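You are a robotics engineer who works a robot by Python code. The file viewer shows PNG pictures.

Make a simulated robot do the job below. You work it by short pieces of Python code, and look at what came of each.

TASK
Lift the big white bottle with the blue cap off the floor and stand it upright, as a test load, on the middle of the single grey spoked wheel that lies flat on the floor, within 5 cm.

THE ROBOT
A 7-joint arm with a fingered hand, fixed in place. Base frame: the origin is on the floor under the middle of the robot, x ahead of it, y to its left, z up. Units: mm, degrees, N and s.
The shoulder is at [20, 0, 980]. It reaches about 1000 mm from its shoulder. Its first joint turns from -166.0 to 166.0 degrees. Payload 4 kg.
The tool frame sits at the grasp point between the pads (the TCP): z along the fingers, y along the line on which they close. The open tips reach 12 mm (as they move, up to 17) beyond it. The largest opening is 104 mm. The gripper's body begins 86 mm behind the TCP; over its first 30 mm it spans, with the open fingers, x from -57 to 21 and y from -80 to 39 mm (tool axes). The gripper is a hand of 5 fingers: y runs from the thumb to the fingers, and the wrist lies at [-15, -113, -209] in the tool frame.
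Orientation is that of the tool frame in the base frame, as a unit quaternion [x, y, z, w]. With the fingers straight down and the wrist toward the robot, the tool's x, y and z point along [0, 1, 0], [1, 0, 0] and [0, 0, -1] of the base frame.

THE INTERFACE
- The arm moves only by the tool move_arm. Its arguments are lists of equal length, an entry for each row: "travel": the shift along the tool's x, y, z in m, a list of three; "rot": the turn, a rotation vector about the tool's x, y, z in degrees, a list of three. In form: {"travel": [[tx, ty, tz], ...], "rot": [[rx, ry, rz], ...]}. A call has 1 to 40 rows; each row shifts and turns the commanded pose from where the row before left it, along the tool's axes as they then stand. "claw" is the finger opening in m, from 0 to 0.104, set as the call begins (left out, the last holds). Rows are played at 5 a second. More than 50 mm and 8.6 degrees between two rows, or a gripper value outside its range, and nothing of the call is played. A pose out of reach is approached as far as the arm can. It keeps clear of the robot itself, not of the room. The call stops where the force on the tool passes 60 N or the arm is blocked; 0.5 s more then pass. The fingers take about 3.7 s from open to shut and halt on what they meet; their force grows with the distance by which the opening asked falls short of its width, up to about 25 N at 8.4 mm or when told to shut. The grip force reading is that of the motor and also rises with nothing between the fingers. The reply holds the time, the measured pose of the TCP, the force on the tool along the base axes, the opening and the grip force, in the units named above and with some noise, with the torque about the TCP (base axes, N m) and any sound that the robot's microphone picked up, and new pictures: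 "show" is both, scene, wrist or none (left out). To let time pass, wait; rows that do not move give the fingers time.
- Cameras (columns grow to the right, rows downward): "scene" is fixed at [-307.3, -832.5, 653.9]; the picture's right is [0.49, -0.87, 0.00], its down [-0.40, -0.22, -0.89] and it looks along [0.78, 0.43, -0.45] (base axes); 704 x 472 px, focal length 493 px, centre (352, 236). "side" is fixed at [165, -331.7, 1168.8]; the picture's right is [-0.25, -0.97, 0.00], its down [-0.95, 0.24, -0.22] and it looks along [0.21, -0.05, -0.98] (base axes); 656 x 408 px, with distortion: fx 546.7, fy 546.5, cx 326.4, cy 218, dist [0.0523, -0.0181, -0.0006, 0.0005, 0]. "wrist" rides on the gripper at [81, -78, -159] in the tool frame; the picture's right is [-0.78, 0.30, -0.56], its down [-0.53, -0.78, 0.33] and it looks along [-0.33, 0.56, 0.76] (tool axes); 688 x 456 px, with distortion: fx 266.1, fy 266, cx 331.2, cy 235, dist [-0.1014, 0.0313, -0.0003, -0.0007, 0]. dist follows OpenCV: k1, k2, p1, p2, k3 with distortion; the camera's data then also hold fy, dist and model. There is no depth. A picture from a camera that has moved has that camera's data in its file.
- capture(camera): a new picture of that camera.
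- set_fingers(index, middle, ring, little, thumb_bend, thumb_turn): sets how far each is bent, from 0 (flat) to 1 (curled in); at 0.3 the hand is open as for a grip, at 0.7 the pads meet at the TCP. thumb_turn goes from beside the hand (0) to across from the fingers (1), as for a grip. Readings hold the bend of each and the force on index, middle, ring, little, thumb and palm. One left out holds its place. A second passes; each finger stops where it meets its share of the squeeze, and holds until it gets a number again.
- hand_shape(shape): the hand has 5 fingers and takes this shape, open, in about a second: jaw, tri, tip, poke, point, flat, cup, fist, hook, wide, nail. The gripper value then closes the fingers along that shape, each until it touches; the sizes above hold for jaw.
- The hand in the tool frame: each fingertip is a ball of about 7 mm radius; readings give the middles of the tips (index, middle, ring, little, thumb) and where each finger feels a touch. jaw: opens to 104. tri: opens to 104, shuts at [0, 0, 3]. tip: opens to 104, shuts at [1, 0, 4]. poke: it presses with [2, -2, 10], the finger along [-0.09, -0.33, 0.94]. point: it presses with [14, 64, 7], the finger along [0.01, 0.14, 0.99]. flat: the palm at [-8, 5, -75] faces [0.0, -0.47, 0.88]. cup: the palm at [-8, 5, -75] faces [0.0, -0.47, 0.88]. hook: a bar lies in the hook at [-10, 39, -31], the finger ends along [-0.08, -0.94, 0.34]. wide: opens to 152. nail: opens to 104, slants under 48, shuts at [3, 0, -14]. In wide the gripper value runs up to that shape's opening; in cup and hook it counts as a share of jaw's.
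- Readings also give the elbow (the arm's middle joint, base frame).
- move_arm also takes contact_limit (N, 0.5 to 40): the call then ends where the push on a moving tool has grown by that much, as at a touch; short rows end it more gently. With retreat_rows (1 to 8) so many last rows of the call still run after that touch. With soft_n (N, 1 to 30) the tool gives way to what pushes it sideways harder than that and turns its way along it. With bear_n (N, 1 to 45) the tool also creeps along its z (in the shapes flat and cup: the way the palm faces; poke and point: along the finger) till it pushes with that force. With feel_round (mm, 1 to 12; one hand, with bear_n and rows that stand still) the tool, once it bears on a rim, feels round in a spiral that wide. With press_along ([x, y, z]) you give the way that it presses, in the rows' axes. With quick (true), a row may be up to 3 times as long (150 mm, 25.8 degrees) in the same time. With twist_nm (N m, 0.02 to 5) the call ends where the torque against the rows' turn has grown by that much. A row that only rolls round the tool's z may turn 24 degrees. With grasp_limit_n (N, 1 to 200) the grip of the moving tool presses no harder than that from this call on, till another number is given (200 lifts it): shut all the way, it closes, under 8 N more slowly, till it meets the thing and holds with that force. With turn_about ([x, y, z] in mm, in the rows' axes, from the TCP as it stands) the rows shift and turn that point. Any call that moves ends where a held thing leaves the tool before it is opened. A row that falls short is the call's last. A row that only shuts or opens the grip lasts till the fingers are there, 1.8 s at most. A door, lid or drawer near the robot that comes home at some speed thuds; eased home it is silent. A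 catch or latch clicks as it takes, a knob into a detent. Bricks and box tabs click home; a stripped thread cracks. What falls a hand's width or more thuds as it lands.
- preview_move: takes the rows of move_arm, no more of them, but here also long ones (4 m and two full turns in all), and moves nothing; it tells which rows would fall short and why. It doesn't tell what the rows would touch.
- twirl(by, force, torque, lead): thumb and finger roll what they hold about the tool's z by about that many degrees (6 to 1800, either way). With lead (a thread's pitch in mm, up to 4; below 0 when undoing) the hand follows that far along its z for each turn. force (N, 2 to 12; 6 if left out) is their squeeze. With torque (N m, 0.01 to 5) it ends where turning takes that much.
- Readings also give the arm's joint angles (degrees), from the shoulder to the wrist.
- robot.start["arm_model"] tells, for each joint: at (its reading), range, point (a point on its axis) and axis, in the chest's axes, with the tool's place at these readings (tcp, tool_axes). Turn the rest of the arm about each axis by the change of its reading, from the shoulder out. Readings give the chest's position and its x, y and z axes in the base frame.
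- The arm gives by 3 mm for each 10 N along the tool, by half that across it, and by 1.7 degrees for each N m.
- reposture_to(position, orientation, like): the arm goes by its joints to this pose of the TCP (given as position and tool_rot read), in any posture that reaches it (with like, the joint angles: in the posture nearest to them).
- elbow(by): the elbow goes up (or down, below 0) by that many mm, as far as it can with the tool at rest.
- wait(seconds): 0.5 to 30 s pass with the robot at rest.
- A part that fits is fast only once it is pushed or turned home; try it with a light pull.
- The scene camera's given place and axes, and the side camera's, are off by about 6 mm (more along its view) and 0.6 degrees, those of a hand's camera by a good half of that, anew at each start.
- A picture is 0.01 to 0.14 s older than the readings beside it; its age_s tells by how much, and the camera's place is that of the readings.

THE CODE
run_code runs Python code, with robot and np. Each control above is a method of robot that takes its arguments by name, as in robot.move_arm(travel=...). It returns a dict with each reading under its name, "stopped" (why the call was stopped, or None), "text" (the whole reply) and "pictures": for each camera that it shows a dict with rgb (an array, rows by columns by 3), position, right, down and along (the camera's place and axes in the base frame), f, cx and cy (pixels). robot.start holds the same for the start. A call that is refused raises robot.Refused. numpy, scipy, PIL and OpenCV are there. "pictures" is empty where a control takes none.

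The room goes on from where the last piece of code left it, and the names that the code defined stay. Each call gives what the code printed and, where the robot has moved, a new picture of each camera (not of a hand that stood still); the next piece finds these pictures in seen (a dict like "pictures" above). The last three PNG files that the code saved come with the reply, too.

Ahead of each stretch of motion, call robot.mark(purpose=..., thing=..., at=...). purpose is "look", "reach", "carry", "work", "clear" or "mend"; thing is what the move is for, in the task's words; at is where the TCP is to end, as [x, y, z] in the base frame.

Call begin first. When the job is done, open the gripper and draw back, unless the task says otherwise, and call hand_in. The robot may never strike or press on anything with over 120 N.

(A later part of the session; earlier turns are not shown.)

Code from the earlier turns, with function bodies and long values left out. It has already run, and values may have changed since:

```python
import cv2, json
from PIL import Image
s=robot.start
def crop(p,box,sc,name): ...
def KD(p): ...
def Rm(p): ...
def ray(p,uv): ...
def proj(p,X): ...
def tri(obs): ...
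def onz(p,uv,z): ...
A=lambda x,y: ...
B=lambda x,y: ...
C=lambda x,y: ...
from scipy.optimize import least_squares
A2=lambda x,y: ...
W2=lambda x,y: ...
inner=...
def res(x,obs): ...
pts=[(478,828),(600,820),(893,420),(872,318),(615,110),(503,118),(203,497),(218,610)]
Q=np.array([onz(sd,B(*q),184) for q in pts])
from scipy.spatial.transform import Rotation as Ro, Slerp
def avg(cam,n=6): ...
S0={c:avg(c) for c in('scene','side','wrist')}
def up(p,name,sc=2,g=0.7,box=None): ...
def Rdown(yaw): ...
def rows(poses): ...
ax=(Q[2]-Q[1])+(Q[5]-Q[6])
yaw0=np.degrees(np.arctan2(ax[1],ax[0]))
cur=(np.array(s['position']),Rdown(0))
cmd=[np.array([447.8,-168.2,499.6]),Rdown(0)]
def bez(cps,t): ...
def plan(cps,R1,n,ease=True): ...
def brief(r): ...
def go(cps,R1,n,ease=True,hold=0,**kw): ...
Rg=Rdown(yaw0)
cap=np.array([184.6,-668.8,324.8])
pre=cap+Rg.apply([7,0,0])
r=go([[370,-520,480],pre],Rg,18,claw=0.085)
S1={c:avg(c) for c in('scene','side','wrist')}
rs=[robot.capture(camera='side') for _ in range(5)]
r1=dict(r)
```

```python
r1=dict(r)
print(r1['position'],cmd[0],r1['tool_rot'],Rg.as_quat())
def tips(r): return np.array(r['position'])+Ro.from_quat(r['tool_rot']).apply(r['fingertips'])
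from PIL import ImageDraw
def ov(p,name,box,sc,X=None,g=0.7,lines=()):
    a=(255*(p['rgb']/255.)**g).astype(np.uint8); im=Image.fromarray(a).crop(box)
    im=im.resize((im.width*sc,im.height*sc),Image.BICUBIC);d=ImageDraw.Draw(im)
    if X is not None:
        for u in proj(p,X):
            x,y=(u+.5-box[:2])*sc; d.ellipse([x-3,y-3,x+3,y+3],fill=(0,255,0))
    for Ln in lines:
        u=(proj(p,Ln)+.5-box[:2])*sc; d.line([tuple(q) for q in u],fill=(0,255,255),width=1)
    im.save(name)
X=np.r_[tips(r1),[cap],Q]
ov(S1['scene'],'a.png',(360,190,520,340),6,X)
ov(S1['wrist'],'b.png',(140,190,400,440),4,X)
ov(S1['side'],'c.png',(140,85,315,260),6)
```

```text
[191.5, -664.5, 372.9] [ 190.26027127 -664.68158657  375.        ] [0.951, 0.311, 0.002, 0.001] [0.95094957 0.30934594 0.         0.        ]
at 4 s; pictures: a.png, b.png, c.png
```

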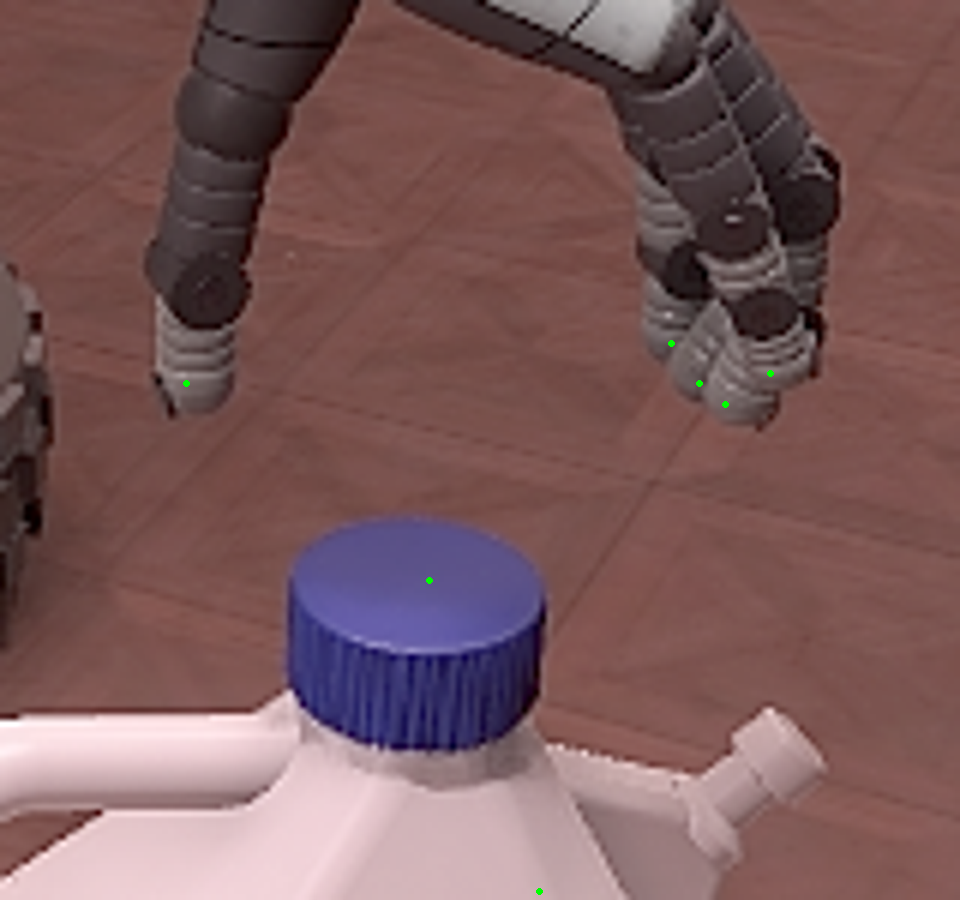

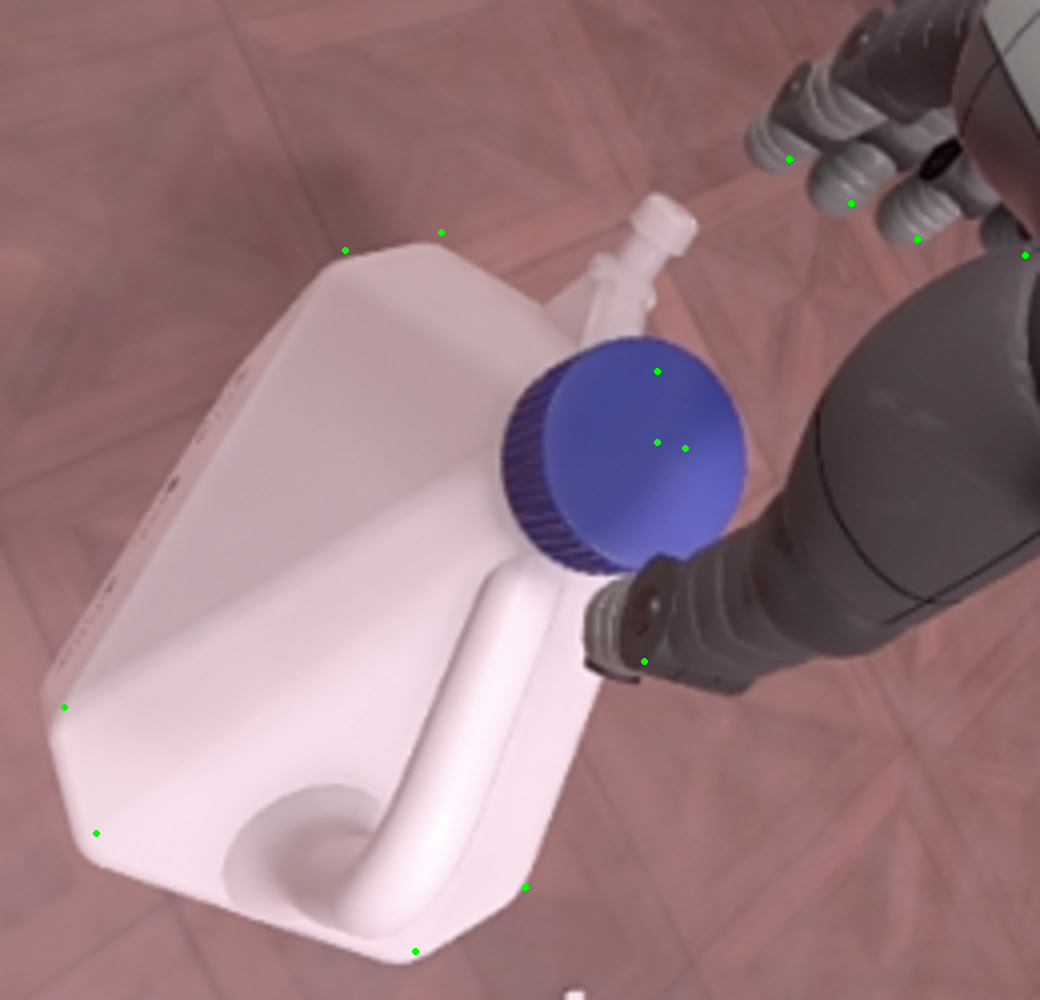

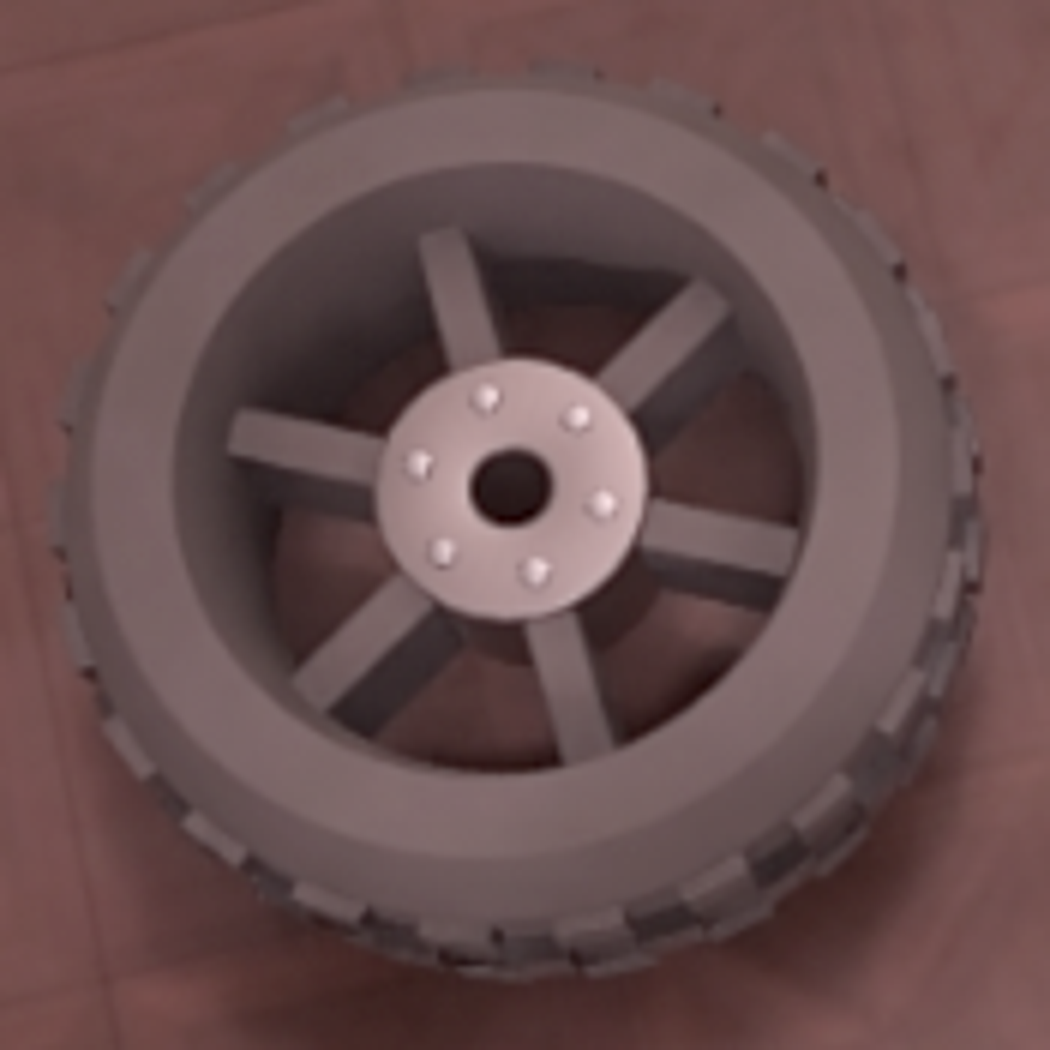

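```python
def floorwarp(p,x0,x1,y0,y1,res=2.5,z=0):
    xs=np.arange(x0,x1,res);ys=np.arange(y0,y1,res);XX,YY=np.meshgrid(xs,ys)
    X=np.c_[XX.ravel(),YY.ravel(),np.full(XX.size,z)]
    Xc=(X-p['position'])@Rm(p).T
    n=Xc[:,:2]/Xc[:,2:];K,D=KD(p);r2=(n**2).sum(1);x,y=n.T
    f=1+D[0]*r2+D[1]*r2**2
    u=(x*f+2*D[2]*x*y+D[3]*(r2+2*x*x))*K[0,0]+K[0,2];v=(y*f+D[2]*(r2+2*y*y)+2*D[3]*x*y)*K[1,1]+K[1,2]
    u[Xc[:,2]<1]=-100
    src=p.get('f32',p['rgb'].astype(np.float32)).astype(np.float32)
    return cv2.remap(src,u.reshape(XX.shape).astype(np.float32),v.reshape(XX.shape).astype(np.float32),cv2.INTER_CUBIC)
ext=(-100,1100,-1200,500);RES=2.5
views={'sc':S0['scene'],'sd':S0['side'],'sd1':S1['side'],'w0':S0['wrist'],'w1':S1['wrist']}
def prep(p):
    w=floorwarp(p,*ext); g=np.log(np.clip(w.sum(2),10,None))
    m=(w[...,0]>1.3*w[...,1])&(w[...,0]>50)&(w[...,0]<175)
    return (cv2.GaussianBlur(g,(0,0),1.2)-cv2.GaussianBlur(g,(0,0),5)).astype(np.float32),cv2.erode(m.astype(np.uint8),np.ones((9,9)))
Wp={k:prep(p) for k,p in views.items()}
def match(a,b,h=24,sr=14,th=.6):
    out=[];ga,ma=Wp[a];gb,mb=Wp[b]
    for i in range(h+sr,ga.shape[0]-h-sr,30):
        for j in range(h+sr,ga.shape[1]-h-sr,30):
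            if ma[i-h:i+h+1,j-h:j+h+1].min()==0 or mb[i-h-4:i+h+5,j-h-4:j+h+5].min()==0: continue
            c=cv2.matchTemplate(gb[i-h-sr:i+h+sr+1,j-h-sr:j+h+sr+1],ga[i-h:i+h+1,j-h:j+h+1],cv2.TM_CCOEFF_NORMED)
            y,x=np.unravel_index(c.argmax(),c.shape)
            if c.max()<th or min(x,y)==0 or max(x,y)==2*sr: continue
            dx=x-sr+.5*(c[y,x-1]-c[y,x+1])/(c[y,x-1]-2*c[y,x]+c[y,x+1]);dy=y-sr+.5*(c[y-1,x]-c[y+1,x])/(c[y-1,x]-2*c[y,x]+c[y+1,x])
            Xa=np.array([ext[0]+j*RES,ext[2]+i*RES,0]);Xb=Xa+[dx*RES,dy*RES,0]
            out.append((a,proj(views[a],Xa)[0],b,proj(views[b],Xb)[0],Xa,Xb-Xa))
    return out
M=[]
for a,b in [('sd','sc'),('sd1','w0'),('sd','w1'),('w0','sc'),('w1','sc')]:
    m=match(a,b);M+=m
    if m: print(a,b,len(m),np.median([q[5] for q in m],0),np.std([q[5] for q in m],0))
```

```text
sd sc 25 [-7.01979518 -2.90274382  0.        ] [7.74953551 7.71660878 0.        ]
sd1 w0 28 [-9.32382721  2.55346857  0.        ] [2.33812351 5.80841849 0.        ]
sd w1 34 [-5.910048    5.78145139  0.        ] [1.15045749 1.8924944  0.        ]
w0 sc 22 [-20.81947425 -27.60909485   0.        ] [11.53661815  5.82395891  0.        ]
w1 sc 22 [ 3.1362929  -8.99901185  0.        ] [2.9101158  1.20841552 0.        ]
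at 4 s; pictures: none, as the robot has not moved
```

```python
from scipy.ndimage import map_coordinates
def corr(p,d):
    q=dict(p);R=Rm(p);U,_,Vt=np.linalg.svd(R);R=U@Vt
    q['position']=np.array(p['position'])+R.T@d[:3]
    R2=Ro.from_rotvec(d[3:6],degrees=True).as_matrix()@R
    q['right'],q['down'],q['along']=R2; return q
def circ(c,r,t): return np.c_[c[0]+r*np.cos(t),c[1]+r*np.sin(t),np.full(len(t),c[2])]
def edges(p,c,r,t,w=2.0,ch=None,sign=0):
    u=proj(p,circ(c,r,t));tn=proj(p,circ(c,r,t+.01))-u;n=np.c_[tn[:,1],-tn[:,0]];n/=np.linalg.norm(n,axis=1)[:,None]
    n*=np.sign(((u-proj(p,c))*n).sum(1))[:,None]
    g=p['f32'].sum(2) if ch is None else p['f32']@np.array(ch)
    ss=np.arange(-w,w+.01,.1);out=[]
    for a,b in zip(u,n):
        f=lambda o:map_coordinates(g,[(a[1]+(ss+o)*b[1]),(a[0]+(ss+o)*b[0])],order=3,prefilter=False)
        d=f(.5)-f(-.5); d=np.abs(d) if sign==0 else d*sign
        k=d.argmax()
        if 0<k<len(ss)-1 and d[k]>6: out.append(a+ss[k]*b)
    return np.array(out)
def fitc(p,us,z):
    X=np.array([onz(p,u,z) for u in us]);f=least_squares(lambda x:np.linalg.norm(X[:,:2]-x[:2],axis=1)-x[2],[*X[:,:2].mean(0),50],loss='soft_l1');return f.x,np.std(f.fun)
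t=np.linspace(0,2*np.pi,48,endpoint=False)
ring={}
for k,(p0,us) in zip(('sc','sd1','w0'),inner):
    p=views[k];x,_=fitc(p,us,119)
    for it in range(2):
        e=edges(p,[x[0],x[1],119],x[2],t,sign=1);x,sdv=fitc(p,e,119)
    ring[k]=e;print(k,len(e),x,sdv)
Wb=lambda x,y:(140+x/4-.5,190+y/4-.5)
capo={'sc':[A(*q) for q in[(490,163),(706,163),(598,105),(598,219)]],'sd':[B(*q) for q in [(667,347),(868,347),(767,246),(767,449)]],'w1':[Wb(*q) for q in [(545,440),(746,455),(640,336),(645,563),(715,378),(580,528),(568,367)]]}
for k in capo: print(k,fitc(views[k],capo[k],325))
def rays(p,us):
    K,D=KD(p);n=cv2.undistortPointsIter(np.array(us,float).reshape(-1,1,2),K,D,None,None,(3,30,1e-9))[:,0]
    return np.c_[n,np.ones(len(n))]@Rm(p)
def onzs(p,us,z):
    d=rays(p,us);return p['position']+d*((z-p['position'][2])/d[:,2])[:,None]
groups={}
for a,ua,b,ub,_,_ in M: groups.setdefault((a,b),[]).append((ua,ub))
feat=[[('sc',A2(466,270)),('sd',C(451,487)),('w0',W2(548,470))],
[('sc',A(900,303)),('sd',B(868,141)),('w1',Wb(664,224))]]
A3=lambda x,y:(360+x/6-.5,190+y/6-.5)
T1=tips(r1)
known=[('sc',A3(195,378),T1[4]),('sc',A3(738,392),T1[2]),('sc',A3(778,360),T1[3]),('w1',Wb(773,143),T1[0]),('w1',Wb(836,186),T1[1]),('w1',Wb(905,219),T1[2])]
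def cams(x):
    return {'sc':corr(views['sc'],x[0:6]),'sd':corr(views['sd'],x[6:12]),'sd1':corr(views['sd1'],x[6:12]),'w0':corr(views['w0'],x[12:18]+x[18:24]),'w1':corr(views['w1'],x[12:18]+x[24:30])}
def F(x):
    c=cams(x);o=[x[0:6]/[4,4,7,.4,.4,.4],x[6:12]/[4,4,7,.4,.4,.4],x[12:18]/[2.5,2.5,4,.3,.3,.3],x[18:24]/[.7,.7,.7,.12,.12,.12],x[24:30]/[.7,.7,.7,.12,.12,.12]]
    for (a,b),l in groups.items():
        l=np.array(l);o.append(((proj(c[b],onzs(c[a],l[:,0],0))-l[:,1])/.5).ravel())
    for k,e in ring.items(): o.append((np.linalg.norm(onzs(c[k],e,x[32])[:,:2]-x[30:32],axis=1)-x[33])/1.5)
    for k,e in capo.items(): o.append((np.linalg.norm(onzs(c[k],e,x[36])[:,:2]-x[34:36],axis=1)-x[37])/.7)
    for i,f in enumerate(feat):
        for k,u in f: o.append((proj(c[k],x[38+3*i:41+3*i])[0]-u)/.5)
    for k,u,X in known: o.append((proj(c[k],X)[0]-u)/2)
    return np.concatenate(o)
x0=np.r_[np.zeros(30),554,-215,119,106.5,184.6,-668.8,325,26,553,-215,95,235,-735,276]
ba=least_squares(F,x0,loss='soft_l1');xb=ba.x
np.set_printoptions(suppress=True,precision=2,linewidth=150)
print(xb[:30].reshape(5,6));print('ring',xb[30:34],'cap',xb[34:38],'hub',xb[38:41],xb[41:]);print(np.std(ba.fun))
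print(np.sqrt(np.diag(np.linalg.inv(ba.jac.T@ba.jac)))[30:])
CC=cams(xb)
print('cap in tool',Ro.from_quat(r1['tool_rot']).inv().apply(xb[34:37]-r1['position']))
```

```text
sc 47 [ 553.44513248 -214.59254604  105.62408521] 2.1825752822962294
sd1 47 [ 557.54214928 -215.56030929  107.72951529] 0.32278196374843904
w0 47 [ 549.80048144 -214.88651925  107.23806908] 0.6222414277136138
sc (array([ 182.69217487, -666.77167158,   26.04572546]), np.float64(0.322490954913369))
sd (array([ 185.93336953, -671.16832936,   25.74485901]), np.float64(0.38645247499944735))
w1 (array([ 184.92714128, -666.49618843,   24.45346028]), np.float64(0.45846882166124087))
[[ 2.29  4.11  1.45 -0.44  0.32 -0.85]
 [-1.17  2.74  5.87  0.3  -0.06 -0.09]
 [ 1.99  2.88 -3.44  0.11 -0.18  0.04]
 [ 0.06 -0.01  0.06 -0.05  0.02 -0.04]
 [ 0.06  0.16 -0.15  0.07 -0.04  0.04]]
ring [ 543.48 -216.48  131.28  105.43] cap [ 179.46 -666.22  325.86   25.27] hub [ 543.62 -216.33  105.91] [ 227.23 -731.57  275.15]
0.5082566872090947
[1.47 1.52 0.48 0.24 0.95 0.94 0.78 0.26 1.73 1.65 1.54 1.05 1.03 0.91]
cap in tool [-10.88  -5.88  46.98]
at 4 s; pictures: none, as the robot has not moved
```

```python
tt=np.linspace(0,2*np.pi,90)
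wc=xb[30:33]
Ls=[circ(wc,xb[33],tt),circ(wc,132,tt),circ([*wc[:2],wc[2]/2],158,tt),circ([*wc[:2],0],132,tt),circ(xb[38:41],45,tt)]
ov(CC['sc'],'a.png',(225,200,385,325),6,lines=Ls)
print(tri([(CC['sc'],A(262,842)),(CC['sd'],B(600,820)),(CC['w1'],Wb(524,893))]))
print(tri([(CC['sc'],A(138,768)),(CC['sd'],B(478,828)),(CC['w1'],Wb(405,966))]))
print(tri([(CC['sc'],A(845,780)),(CC['sd'],B(893,420))]))
for z in (180,185):
    Q=np.array([onz(CC['sd'],B(*q),z) for q in pts]);print(Q.mean(0),np.linalg.norm(Q-Q.mean(0),axis=1))
ax=(Q[2]-Q[1])+(Q[5]-Q[6]);print(np.degrees(np.arctan2(ax[1],ax[0])))
print(Rg.inv().apply(Q-xb[34:37]))
Qc=np.r_[Q,Q[:1]];Q0=Qc*[1,1,0]
Ls=[Qc,Q0,circ(xb[34:37],xb[37],tt),circ(xb[34:37]-[0,0,24],xb[37],tt)]
ov(CC['sd'],'b.png',(410,215,580,370),6,lines=Ls)
ov(CC['sc'],'c.png',(310,255,520,472),5,lines=Ls)
```

```text
(array([  65.6, -632. ,  188.9]), [0.9, 1.7, 1.0])
(array([  71.6, -595.5,  189.9]), [0.1, 0.3, 0.2])
(array([ 152.4, -749.1,  187.5]), [1.0, 1.0])
[ 166.2  -651.47  180.  ] [109.15 103.36 102.64 107.38 109.2  103.37 102.69 108.62]
[ 166.19 -649.84  185.  ] [108.59 102.84 102.12 106.83 108.64 102.84 102.17 108.07]
-54.021724459186494
[[ -46.76 -119.57  140.86]
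 [ -72.11  -95.42  140.86]
 [ -71.4    53.    140.86]
 [ -49.65   74.11  140.86]
 [  44.8    77.42  140.86]
 [  69.12   54.1   140.86]
 [  70.14  -94.29  140.86]
 [  47.16 -117.75  140.86]]
at 4 s; pictures: a.png, b.png, c.png
```

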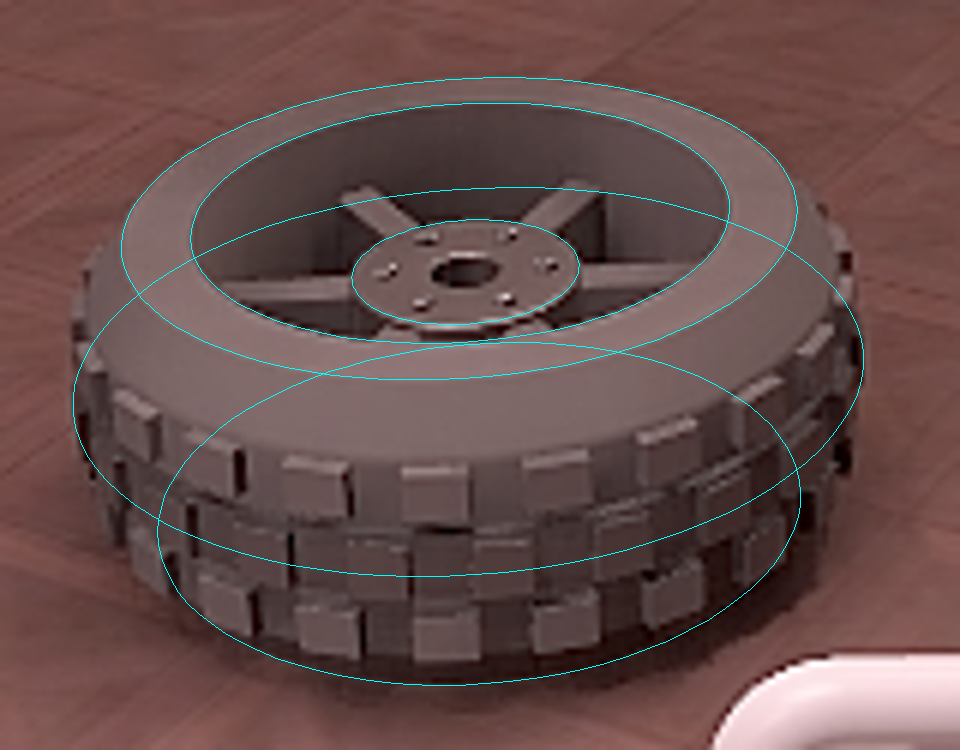

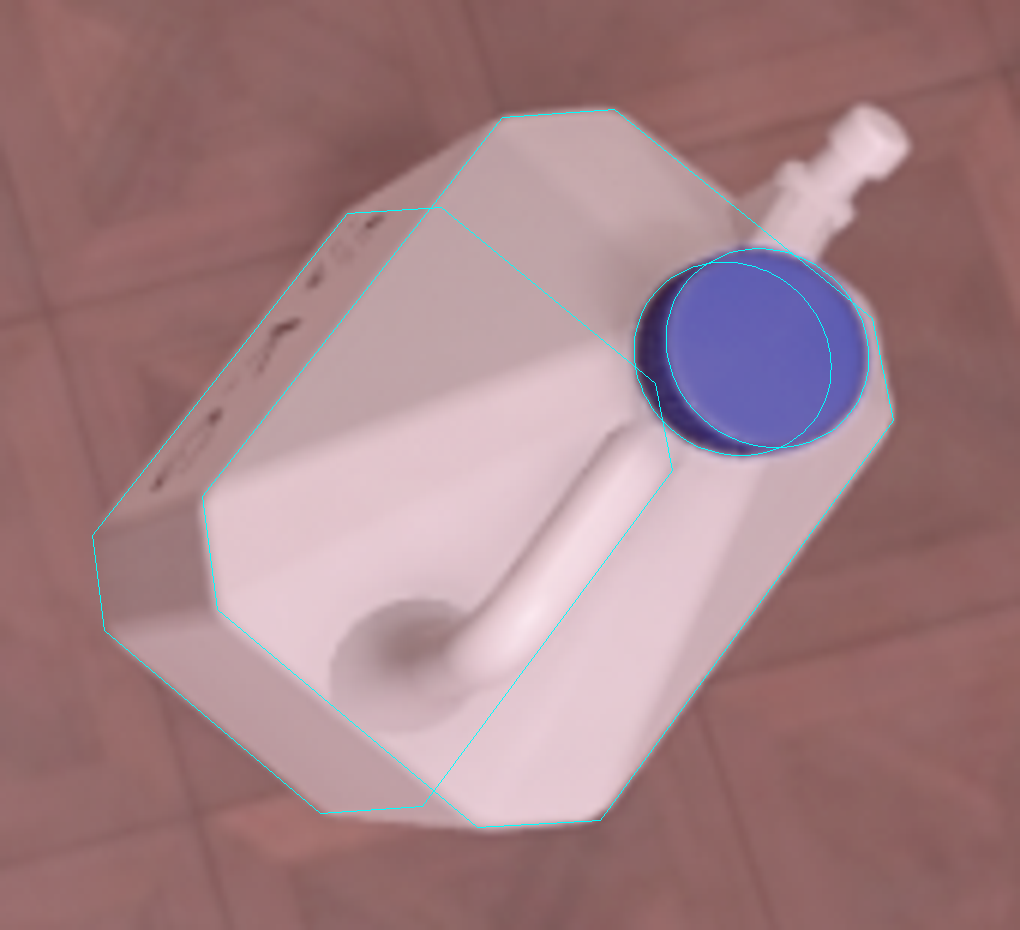

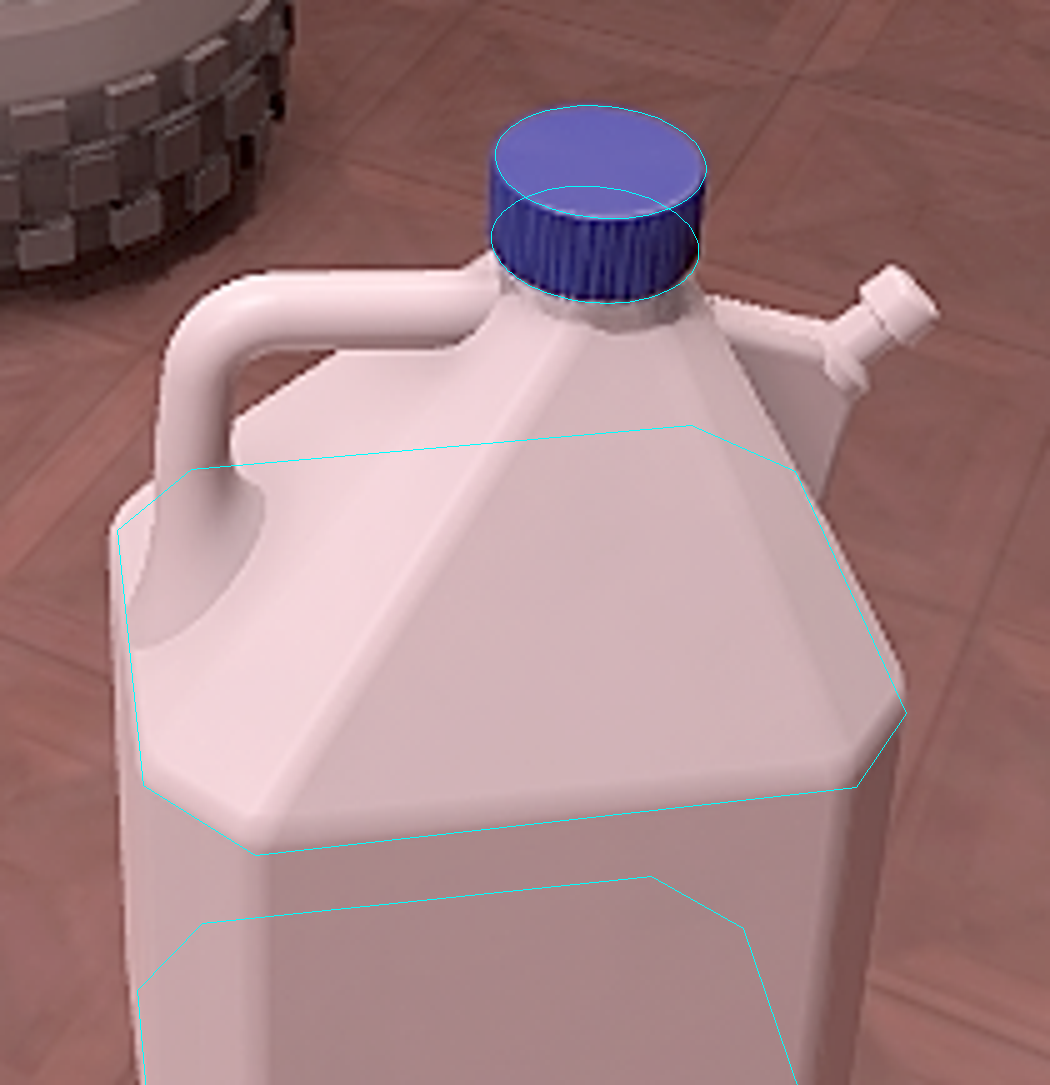

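```python
cap=xb[34:37].copy()
g=cap+Rg.apply([6.5,0,0]);g[2]=315
gc=g-np.array([0.9,0.2,-1.6])
robot.mark(purpose='reach',thing='big white bottle with the blue cap',at=g.tolist())
r=go([[gc[0],gc[1],355],gc],Rg,6,claw=0.070)
if not r['stopped'] and np.linalg.norm(r['wrist_force'])<4:
    r=robot.move_arm(travel=[[0,0,0]]*3,rot=[[0,0,0]]*3,claw=0.0);print(r['text'])
```

```text
time: 5.9
position: [184.9, -662.1, 315.3]
tool_rot: [0.951, 0.311, 0.001, 0.002]
wrist_force: [-0.6, -0.3, 0.2]
moment: [-0.05, -0.03, 0.0]
opening: 70.4
finger_force: 0.2
shape: jaw
bend: [0.43, 0.43, 0.43, 0.44, 0.43, 0.99]
finger forces: [0.1, 0.0, 0.0, 0.0, 0.0, 0.1]
fingertips: [[6.0, 41.8, 4.1], [-11.7, 41.8, 4.1], [-27.3, 42.7, -0.2], [-42.3, 44.0, -12.7], [0.0, -42.5, 3.0]]
joint angles: [77.7, 116.1, -15.2, 24.7, -90.4, -21.1, 85.3]
elbow: [94.4, -332.2, 813.3]
joints allow a turn about the tool's z of: [60.0, 0.0]
chest position: [-0.8, 0.6, 978.9]
chest axes: [[1.0, 0.0, 0.0], [0.0, 1.0, 0.0], [0.0, 0.0, 1.0]]
time: 7.9
position: [185.2, -662.0, 315.2]
tool_rot: [0.951, 0.311, 0.001, 0.002]
wrist_force: [-0.6, 1.8, 0.9]
mean force: [0.26, 0.36, 0.39]
moment: [0.02, 0.0, 0.02]
opening: 35.4
finger_force: 24.7
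shape: jaw
bend: [0.56, 0.53, 0.59, 0.6, 0.55, 1.0]
finger forces: [11.3, 8.8, 2.2, 0.0, 24.7, 0.0]
fingertips: [[7.3, 25.0, 4.2], [-11.4, 29.8, 4.1], [-28.1, 22.2, 0.1], [-42.3, 22.9, -11.8], [1.0, -28.8, 2.8]]
touch: [[3.3, 23.0, 4.3], [-9.8, 24.8, 4.4], [-24.1, 18.1, -0.3], -, [-0.5, -24.3, 2.8]]
joint angles: [77.7, 116.1, -15.2, 24.6, -90.3, -21.1, 85.1]
elbow: [94.4, -332.2, 813.3]
joints allow a turn about the tool's z of: [60.0, 0.0]
chest position: [-0.8, 0.6, 978.9]
chest axes: [[1.0, 0.0, 0.0], [0.0, 1.0, 0.0], [0.0, 0.0, 1.0]]
at 8 s; pictures: scene, wrist, side
```

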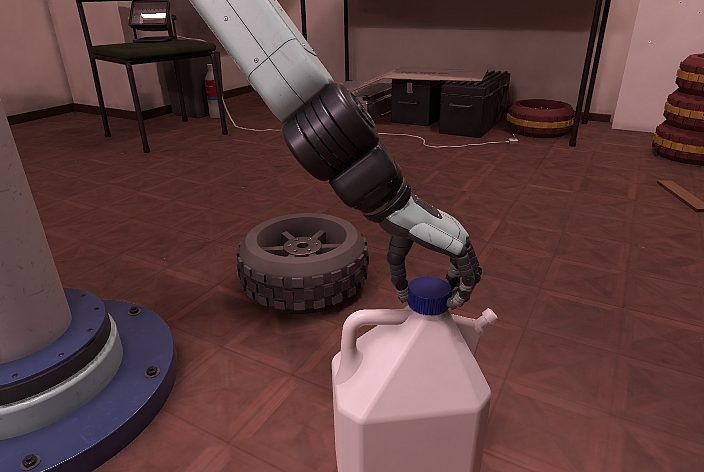

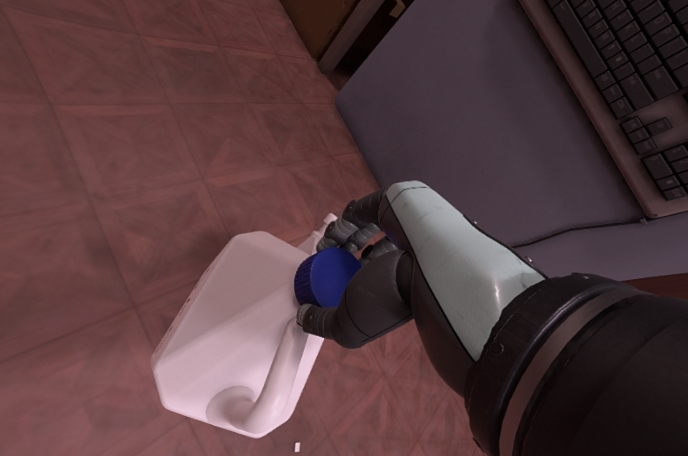

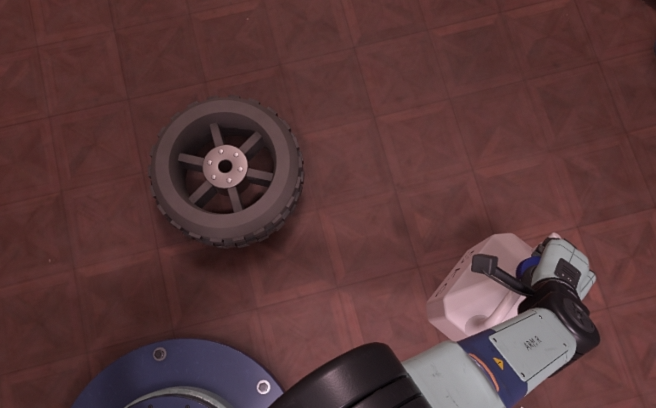

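```python
rg=dict(r);Sg=dict(seen)
robot.mark(purpose='carry',thing='big white bottle with the blue cap',at=[560.,-220.,446.])
r=go([cmd[0]+[0,0,45]],Rg,6,hold=2)
```

```text
time: 9.6
position: [184.2, -663.0, 359.6]
tool_rot: [0.951, 0.309, 0.002, 0.0]
wrist_force: [-0.3, -0.9, -20.6]
mean force: [-0.75, 0.5, -21.18]
moment: [-0.25, -0.13, 0.02]
opening: 33.3
finger_force: 25.1
shape: jaw
bend: [0.56, 0.53, 0.6, 0.6, 0.55, 0.99]
finger forces: [10.4, 7.9, 2.9, 0.0, 22.8, 0.0]
fingertips: [[7.3, 25.0, 4.2], [-11.9, 28.4, 5.1], [-26.9, 21.1, 1.1], [-42.3, 22.9, -11.8], [2.9, -29.1, 3.6]]
touch: [[3.7, 21.0, 3.8], [-10.0, 24.2, 5.4], [-23.6, 18.0, 1.2], -, [1.2, -23.9, 3.0]]
joint angles: [77.5, 105.8, -10.4, 39.4, -83.6, -20.7, 72.6]
elbow: [100.9, -355.5, 876.9]
joints allow a turn about the tool's z of: [10.0, -30.0]
chest position: [-0.7, 0.2, 978.9]
chest axes: [[1.0, 0.0, -0.0001], [0.0, 1.0, 0.0005], [0.0001, -0.0005, 1.0]]
at 10 s; pictures: scene, wrist, side
```

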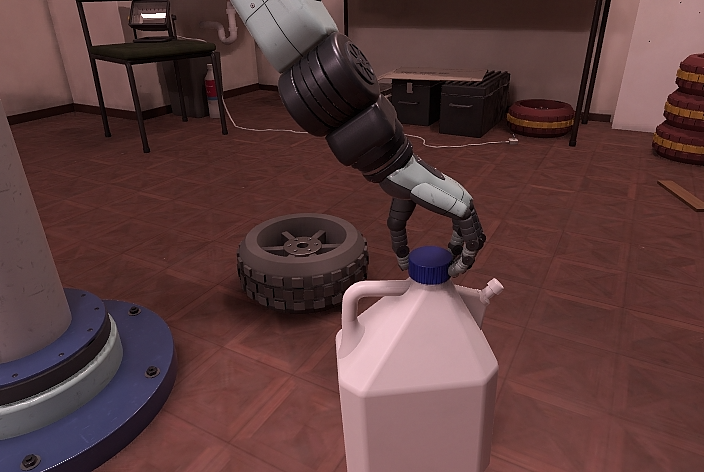

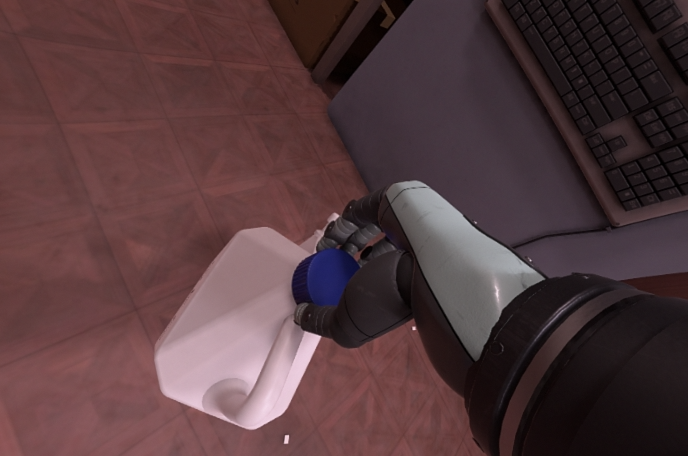

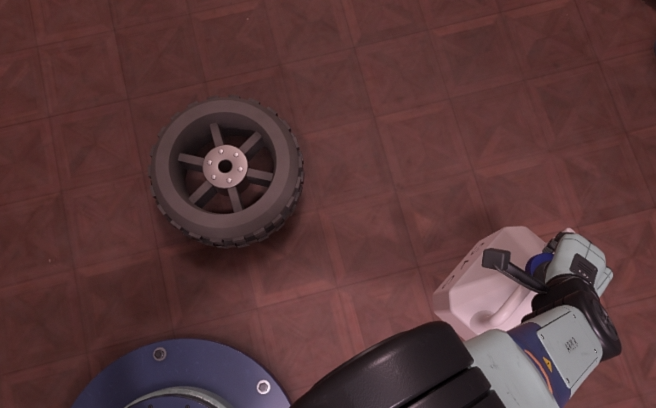

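```python
Sl=dict(seen);rl=dict(r)
c=robot.capture(camera='scene');print(c['text'])
S2={c:avg(c,3) for c in('scene','side','wrist')}
def cc(S): return {'scene':corr(S['scene'],xb[0:6]),'side':corr(S['side'],xb[6:12]),'wrist':corr(S['wrist'],xb[12:18])}
def strip(ps,boxes,sc,name):
    ims=[Image.fromarray((255*(p['rgb']/255.)**.7).astype(np.uint8)).crop(b) for p,b in zip(ps,boxes)]
    Image.fromarray(np.hstack([np.array(i.resize((i.width*sc,i.height*sc),Image.BICUBIC)) for i in ims])).save(name)
strip([Sg['scene'],Sl['scene'],S2['scene']],[(385,255,485,335),(385,224,485,304),(385,224,485,304)],5,'a.png')
strip([Sg['wrist'],Sl['wrist'],S2['wrist']],[(280,210,380,350)]*3,5,'b.png')
from scipy.spatial import ConvexHull
def octa(i=0):
    a,b,c=97-i,70.5-i,23.3-i*0.586
    return np.array([(a,b-c),(a-c,b),(-a+c,b),(-a,b-c),(-a,-b+c),(-a+c,-b),(a-c,-b),(a,-b+c)])
def margin(off,i,R=105.4,com=(0,0)):
    o=octa(i);pp=np.concatenate([np.linspace(o[k],o[(k+1)%8],120) for k in range(8)])
    rr=np.linalg.norm(pp+off,axis=1);k=rr>R
    if k.sum()<3: return -99
    pp=(pp[k]+off)*np.minimum(1,132/rr[k])[:,None]-off
    try:h=ConvexHull(pp)
    except: return -99
    return -(h.equations@[*com,1]).max()
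for i in (0,2,4):
    print('inset',i,' cols long offset 0..32 step 4')
    for sy in range(0,50,5): print(sy,[int(round(margin(np.array([lx,sy]),i))) for lx in range(0,33,4)])
```

```text
taken
inset 0  cols long offset 0..32 step 4
0 [53, -78, -71, -68, -63, -59, -55, -51, -46]
5 [48, 7, -72, -67, -62, -59, -54, -51, -47]
10 [-31, 6, 8, -66, -61, -58, -53, -49, -45]
15 [-27, 6, 7, -6, -59, -55, -51, -47, -44]
20 [-22, -20, 8, 9, 2, -52, -48, -44, -41]
25 [-16, -15, 9, 10, 12, 14, 5, 3, -36]
30 [-12, -10, 10, 11, 12, 14, 17, 10, 7]
35 [-7, -5, 12, 12, 13, 14, 17, 18, 16]
40 [-2, 0, 7, 14, 14, 16, 18, 19, 19]
45 [4, 5, 12, 16, 17, 17, 19, 21, 20]
inset 2  cols long offset 0..32 step 4
0 [47, -85, -73, -69, -64, -61, -57, -53, -48]
5 [-41, -82, -75, -68, -65, -60, -56, -53, -49]
10 [-36, 1, -76, -69, -63, -59, -55, -52, -47]
15 [-31, -30, 3, -68, -62, -57, -53, -49, -45]
20 [-26, -25, 4, 5, -61, -54, -50, -47, -43]
25 [-21, -20, -16, 6, 8, 0, 0, -43, -39]
30 [-16, -15, -11, 7, 9, 10, 8, 5, 4]
35 [-11, -10, -6, 9, 10, 11, 13, 15, 10]
40 [-6, -5, -1, 11, 12, 13, 14, 17, 17]
45 [-1, 0, 3, 13, 13, 15, 16, 18, 18]
inset 4  cols long offset 0..32 step 4
0 [-99, -89, -79, -71, -66, -62, -59, -54, -50]
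5 [-45, -99, -78, -71, -66, -62, -58, -54, -50]
10 [-40, -95, -78, -72, -66, -61, -57, -53, -49]
15 [-35, -34, -76, -70, -65, -59, -55, -51, -48]
20 [-30, -29, -26, -68, -63, -57, -52, -49, -44]
25 [-25, -24, -21, 3, -5, -54, -49, -45, -41]
30 [-20, -19, -16, 4, 5, 4, 1, 1, -36]
35 [-15, -14, -12, 6, 7, 8, 10, 8, 6]
40 [-10, -10, -6, 1, 8, 10, 11, 14, 14]
45 [-5, -4, -2, 6, 11, 11, 13, 15, 16]
at 11 s; pictures: a.png, b.png
```

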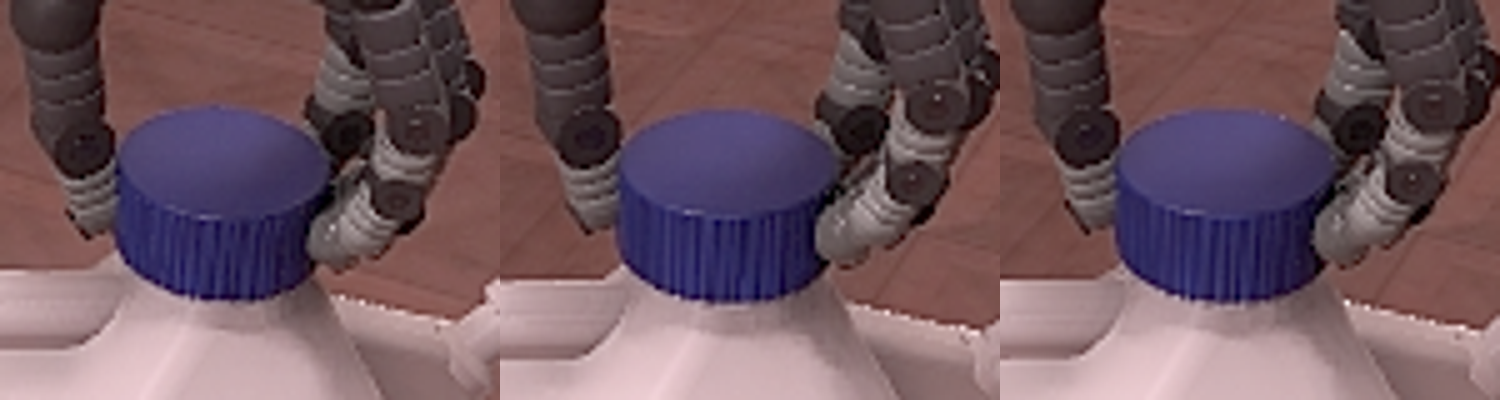

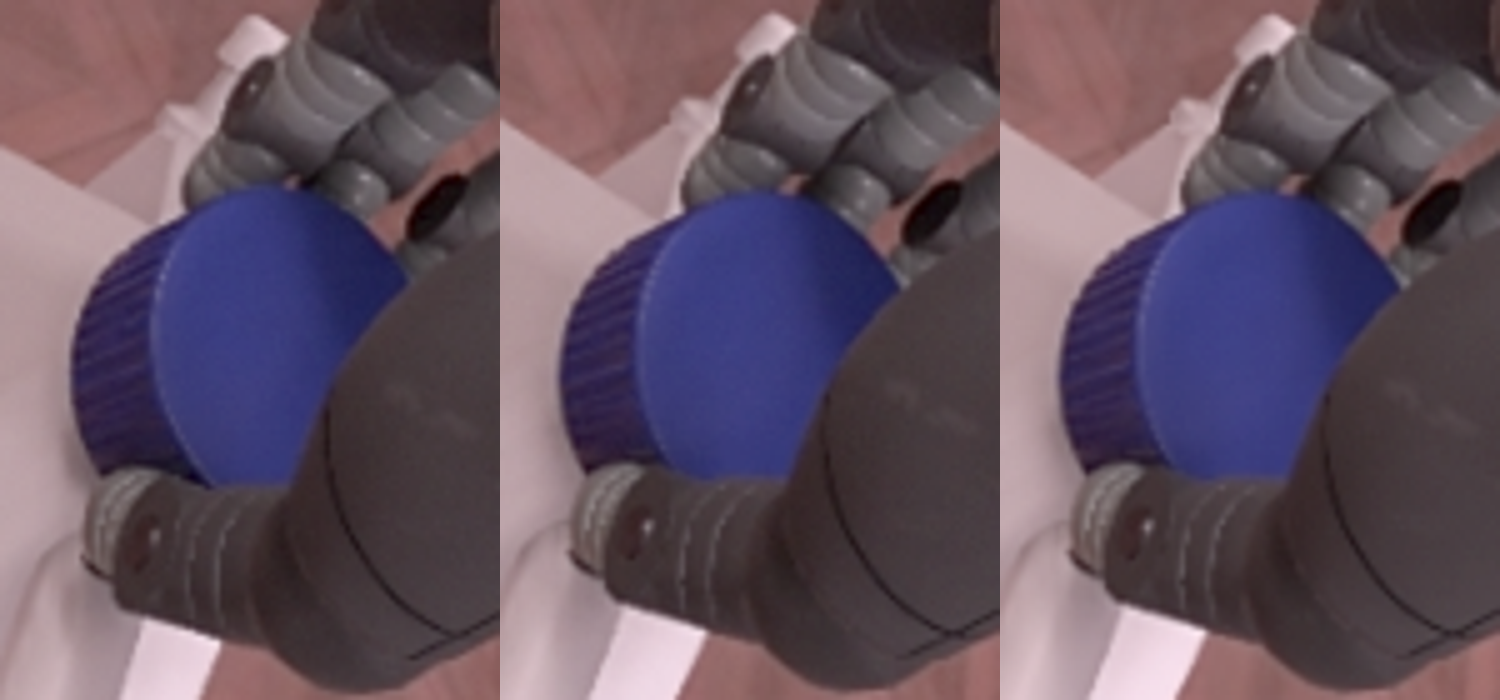

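```python
hov=wc+Rg.apply([38,-13,0]);hov[2]=474
cps=[cmd[0]+[25,35,150],hov+[-170,-200,45],hov]
ps=plan(cps,Rg,30)
pv=robot.preview_move(**rows(ps));print(pv['text'])
print([(int(np.linalg.norm(p[0][:2]-wc[:2])),int(p[0][2]-324)) for p in ps[::2]])
if 'every row is in reach' in pv['text']:
    robot.mark(purpose='carry',thing='big white bottle with the blue cap',at=[float(hov[0]),float(hov[1]),448.])
    r=go(cps,Rg,30,hold=2)
```

```text
every row is in reach
fingertips at the last pose, as now bent (base frame): [[587.0, -200.0, 468.0], [573.0, -213.0, 468.0], [557.0, -217.0, 471.0], [546.0, -227.0, 484.0], [552.0, -159.0, 469.0]]
[(573, 37), (567, 53), (552, 78), (525, 105), (485, 130), (435, 149), (380, 162), (320, 170), (260, 173), (200, 173), (143, 171), (90, 167), (44, 162), (6, 157), (23, 152), (40, 150)]
time: 17.9
position: [566.2, -182.9, 472.0]
tool_rot: [0.951, 0.309, -0.001, -0.001]
wrist_force: [0.1, 1.9, -20.8]
mean force: [1.19, 0.54, -21.68]
moment: [-0.15, -0.19, -0.02]
opening: 33.3
finger_force: 24.5
shape: jaw
bend: [0.56, 0.53, 0.6, 0.6, 0.55, 0.99]
finger forces: [10.9, 7.5, 2.6, 0.0, 22.8, 0.0]
fingertips: [[7.3, 25.0, 4.2], [-11.9, 28.4, 5.1], [-26.9, 21.1, 1.1], [-42.3, 22.9, -11.8], [2.9, -29.1, 3.6]]
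touch: [[4.2, 22.1, 4.7], [-9.5, 24.0, 5.7], [-23.8, 17.1, 1.1], -, [2.2, -23.9, 2.7]]
joint angles: [-10.9, 86.0, -29.7, 84.1, 35.2, -6.9, 31.2]
elbow: [393.2, 73.5, 1005.3]
joints allow a turn about the tool's z of: [140.0, -60.0]
chest position: [-0.5, 0.5, 978.9]
chest axes: [[1.0, 0.0, -0.0004], [0.0, 1.0, 0.0001], [0.0004, -0.0001, 1.0]]
at 18 s; pictures: scene, wrist, side
```

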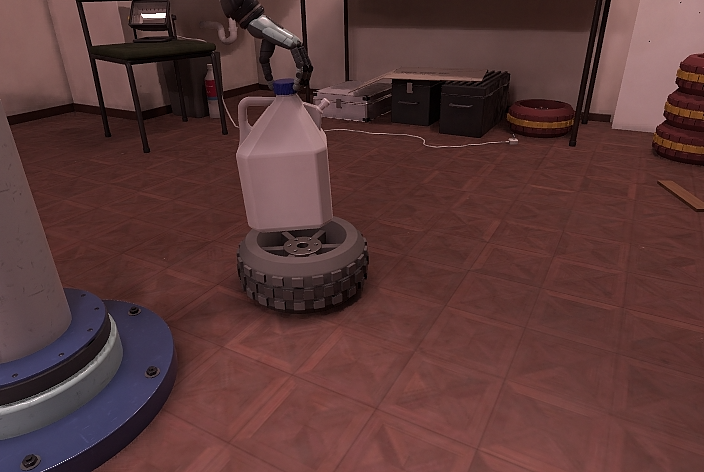

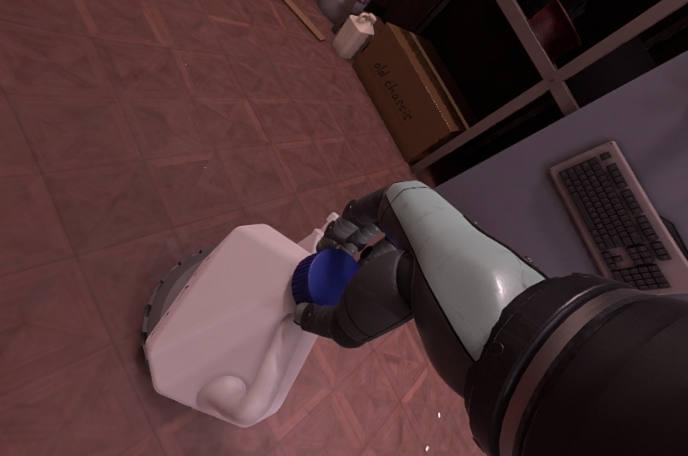

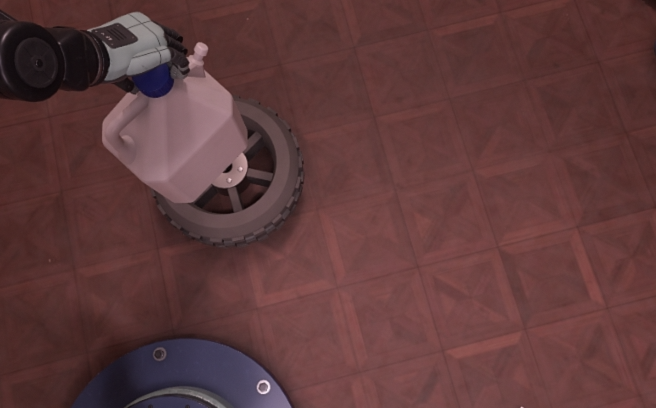

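```python
rh=dict(r)
S3=cc({c:avg(c,2) for c in('scene','side','wrist')})
o8=octa(0)
def model():
    L=[]
    for z in (0,188): L.append(np.c_[np.r_[o8,o8[:1]],np.full(9,z)])
    L.append(circ([21,0,326],25.5,tt));L.append(circ([21,0,302],25.5,tt))
    return L
def RB(x): return Ro.from_euler('ZYX',x[3:6],degrees=True)
def place(x): return [RB(x).apply(l)+x[:3] for l in model()]
xg=np.r_[0,0,0,yaw0,-2.7,0]; xg[:3]=np.array(rh['position'])+Rg.apply([-4.5,-1,-9])-RB(xg).apply([21,0,326]);print(xg)
ov(S3['scene'],'a.png',(215,65,385,275),5,lines=place(xg))
ov(S3['side'],'b.png',(90,30,290,230),5,lines=place(xg))
ov(S3['wrist'],'c.png',(130,200,380,440),4,lines=place(xg))
```

```text
[ 558.67 -180.19  154.37  -53.96   -2.7     0.  ]
at 19 s; pictures: a.png, b.png, c.png
```

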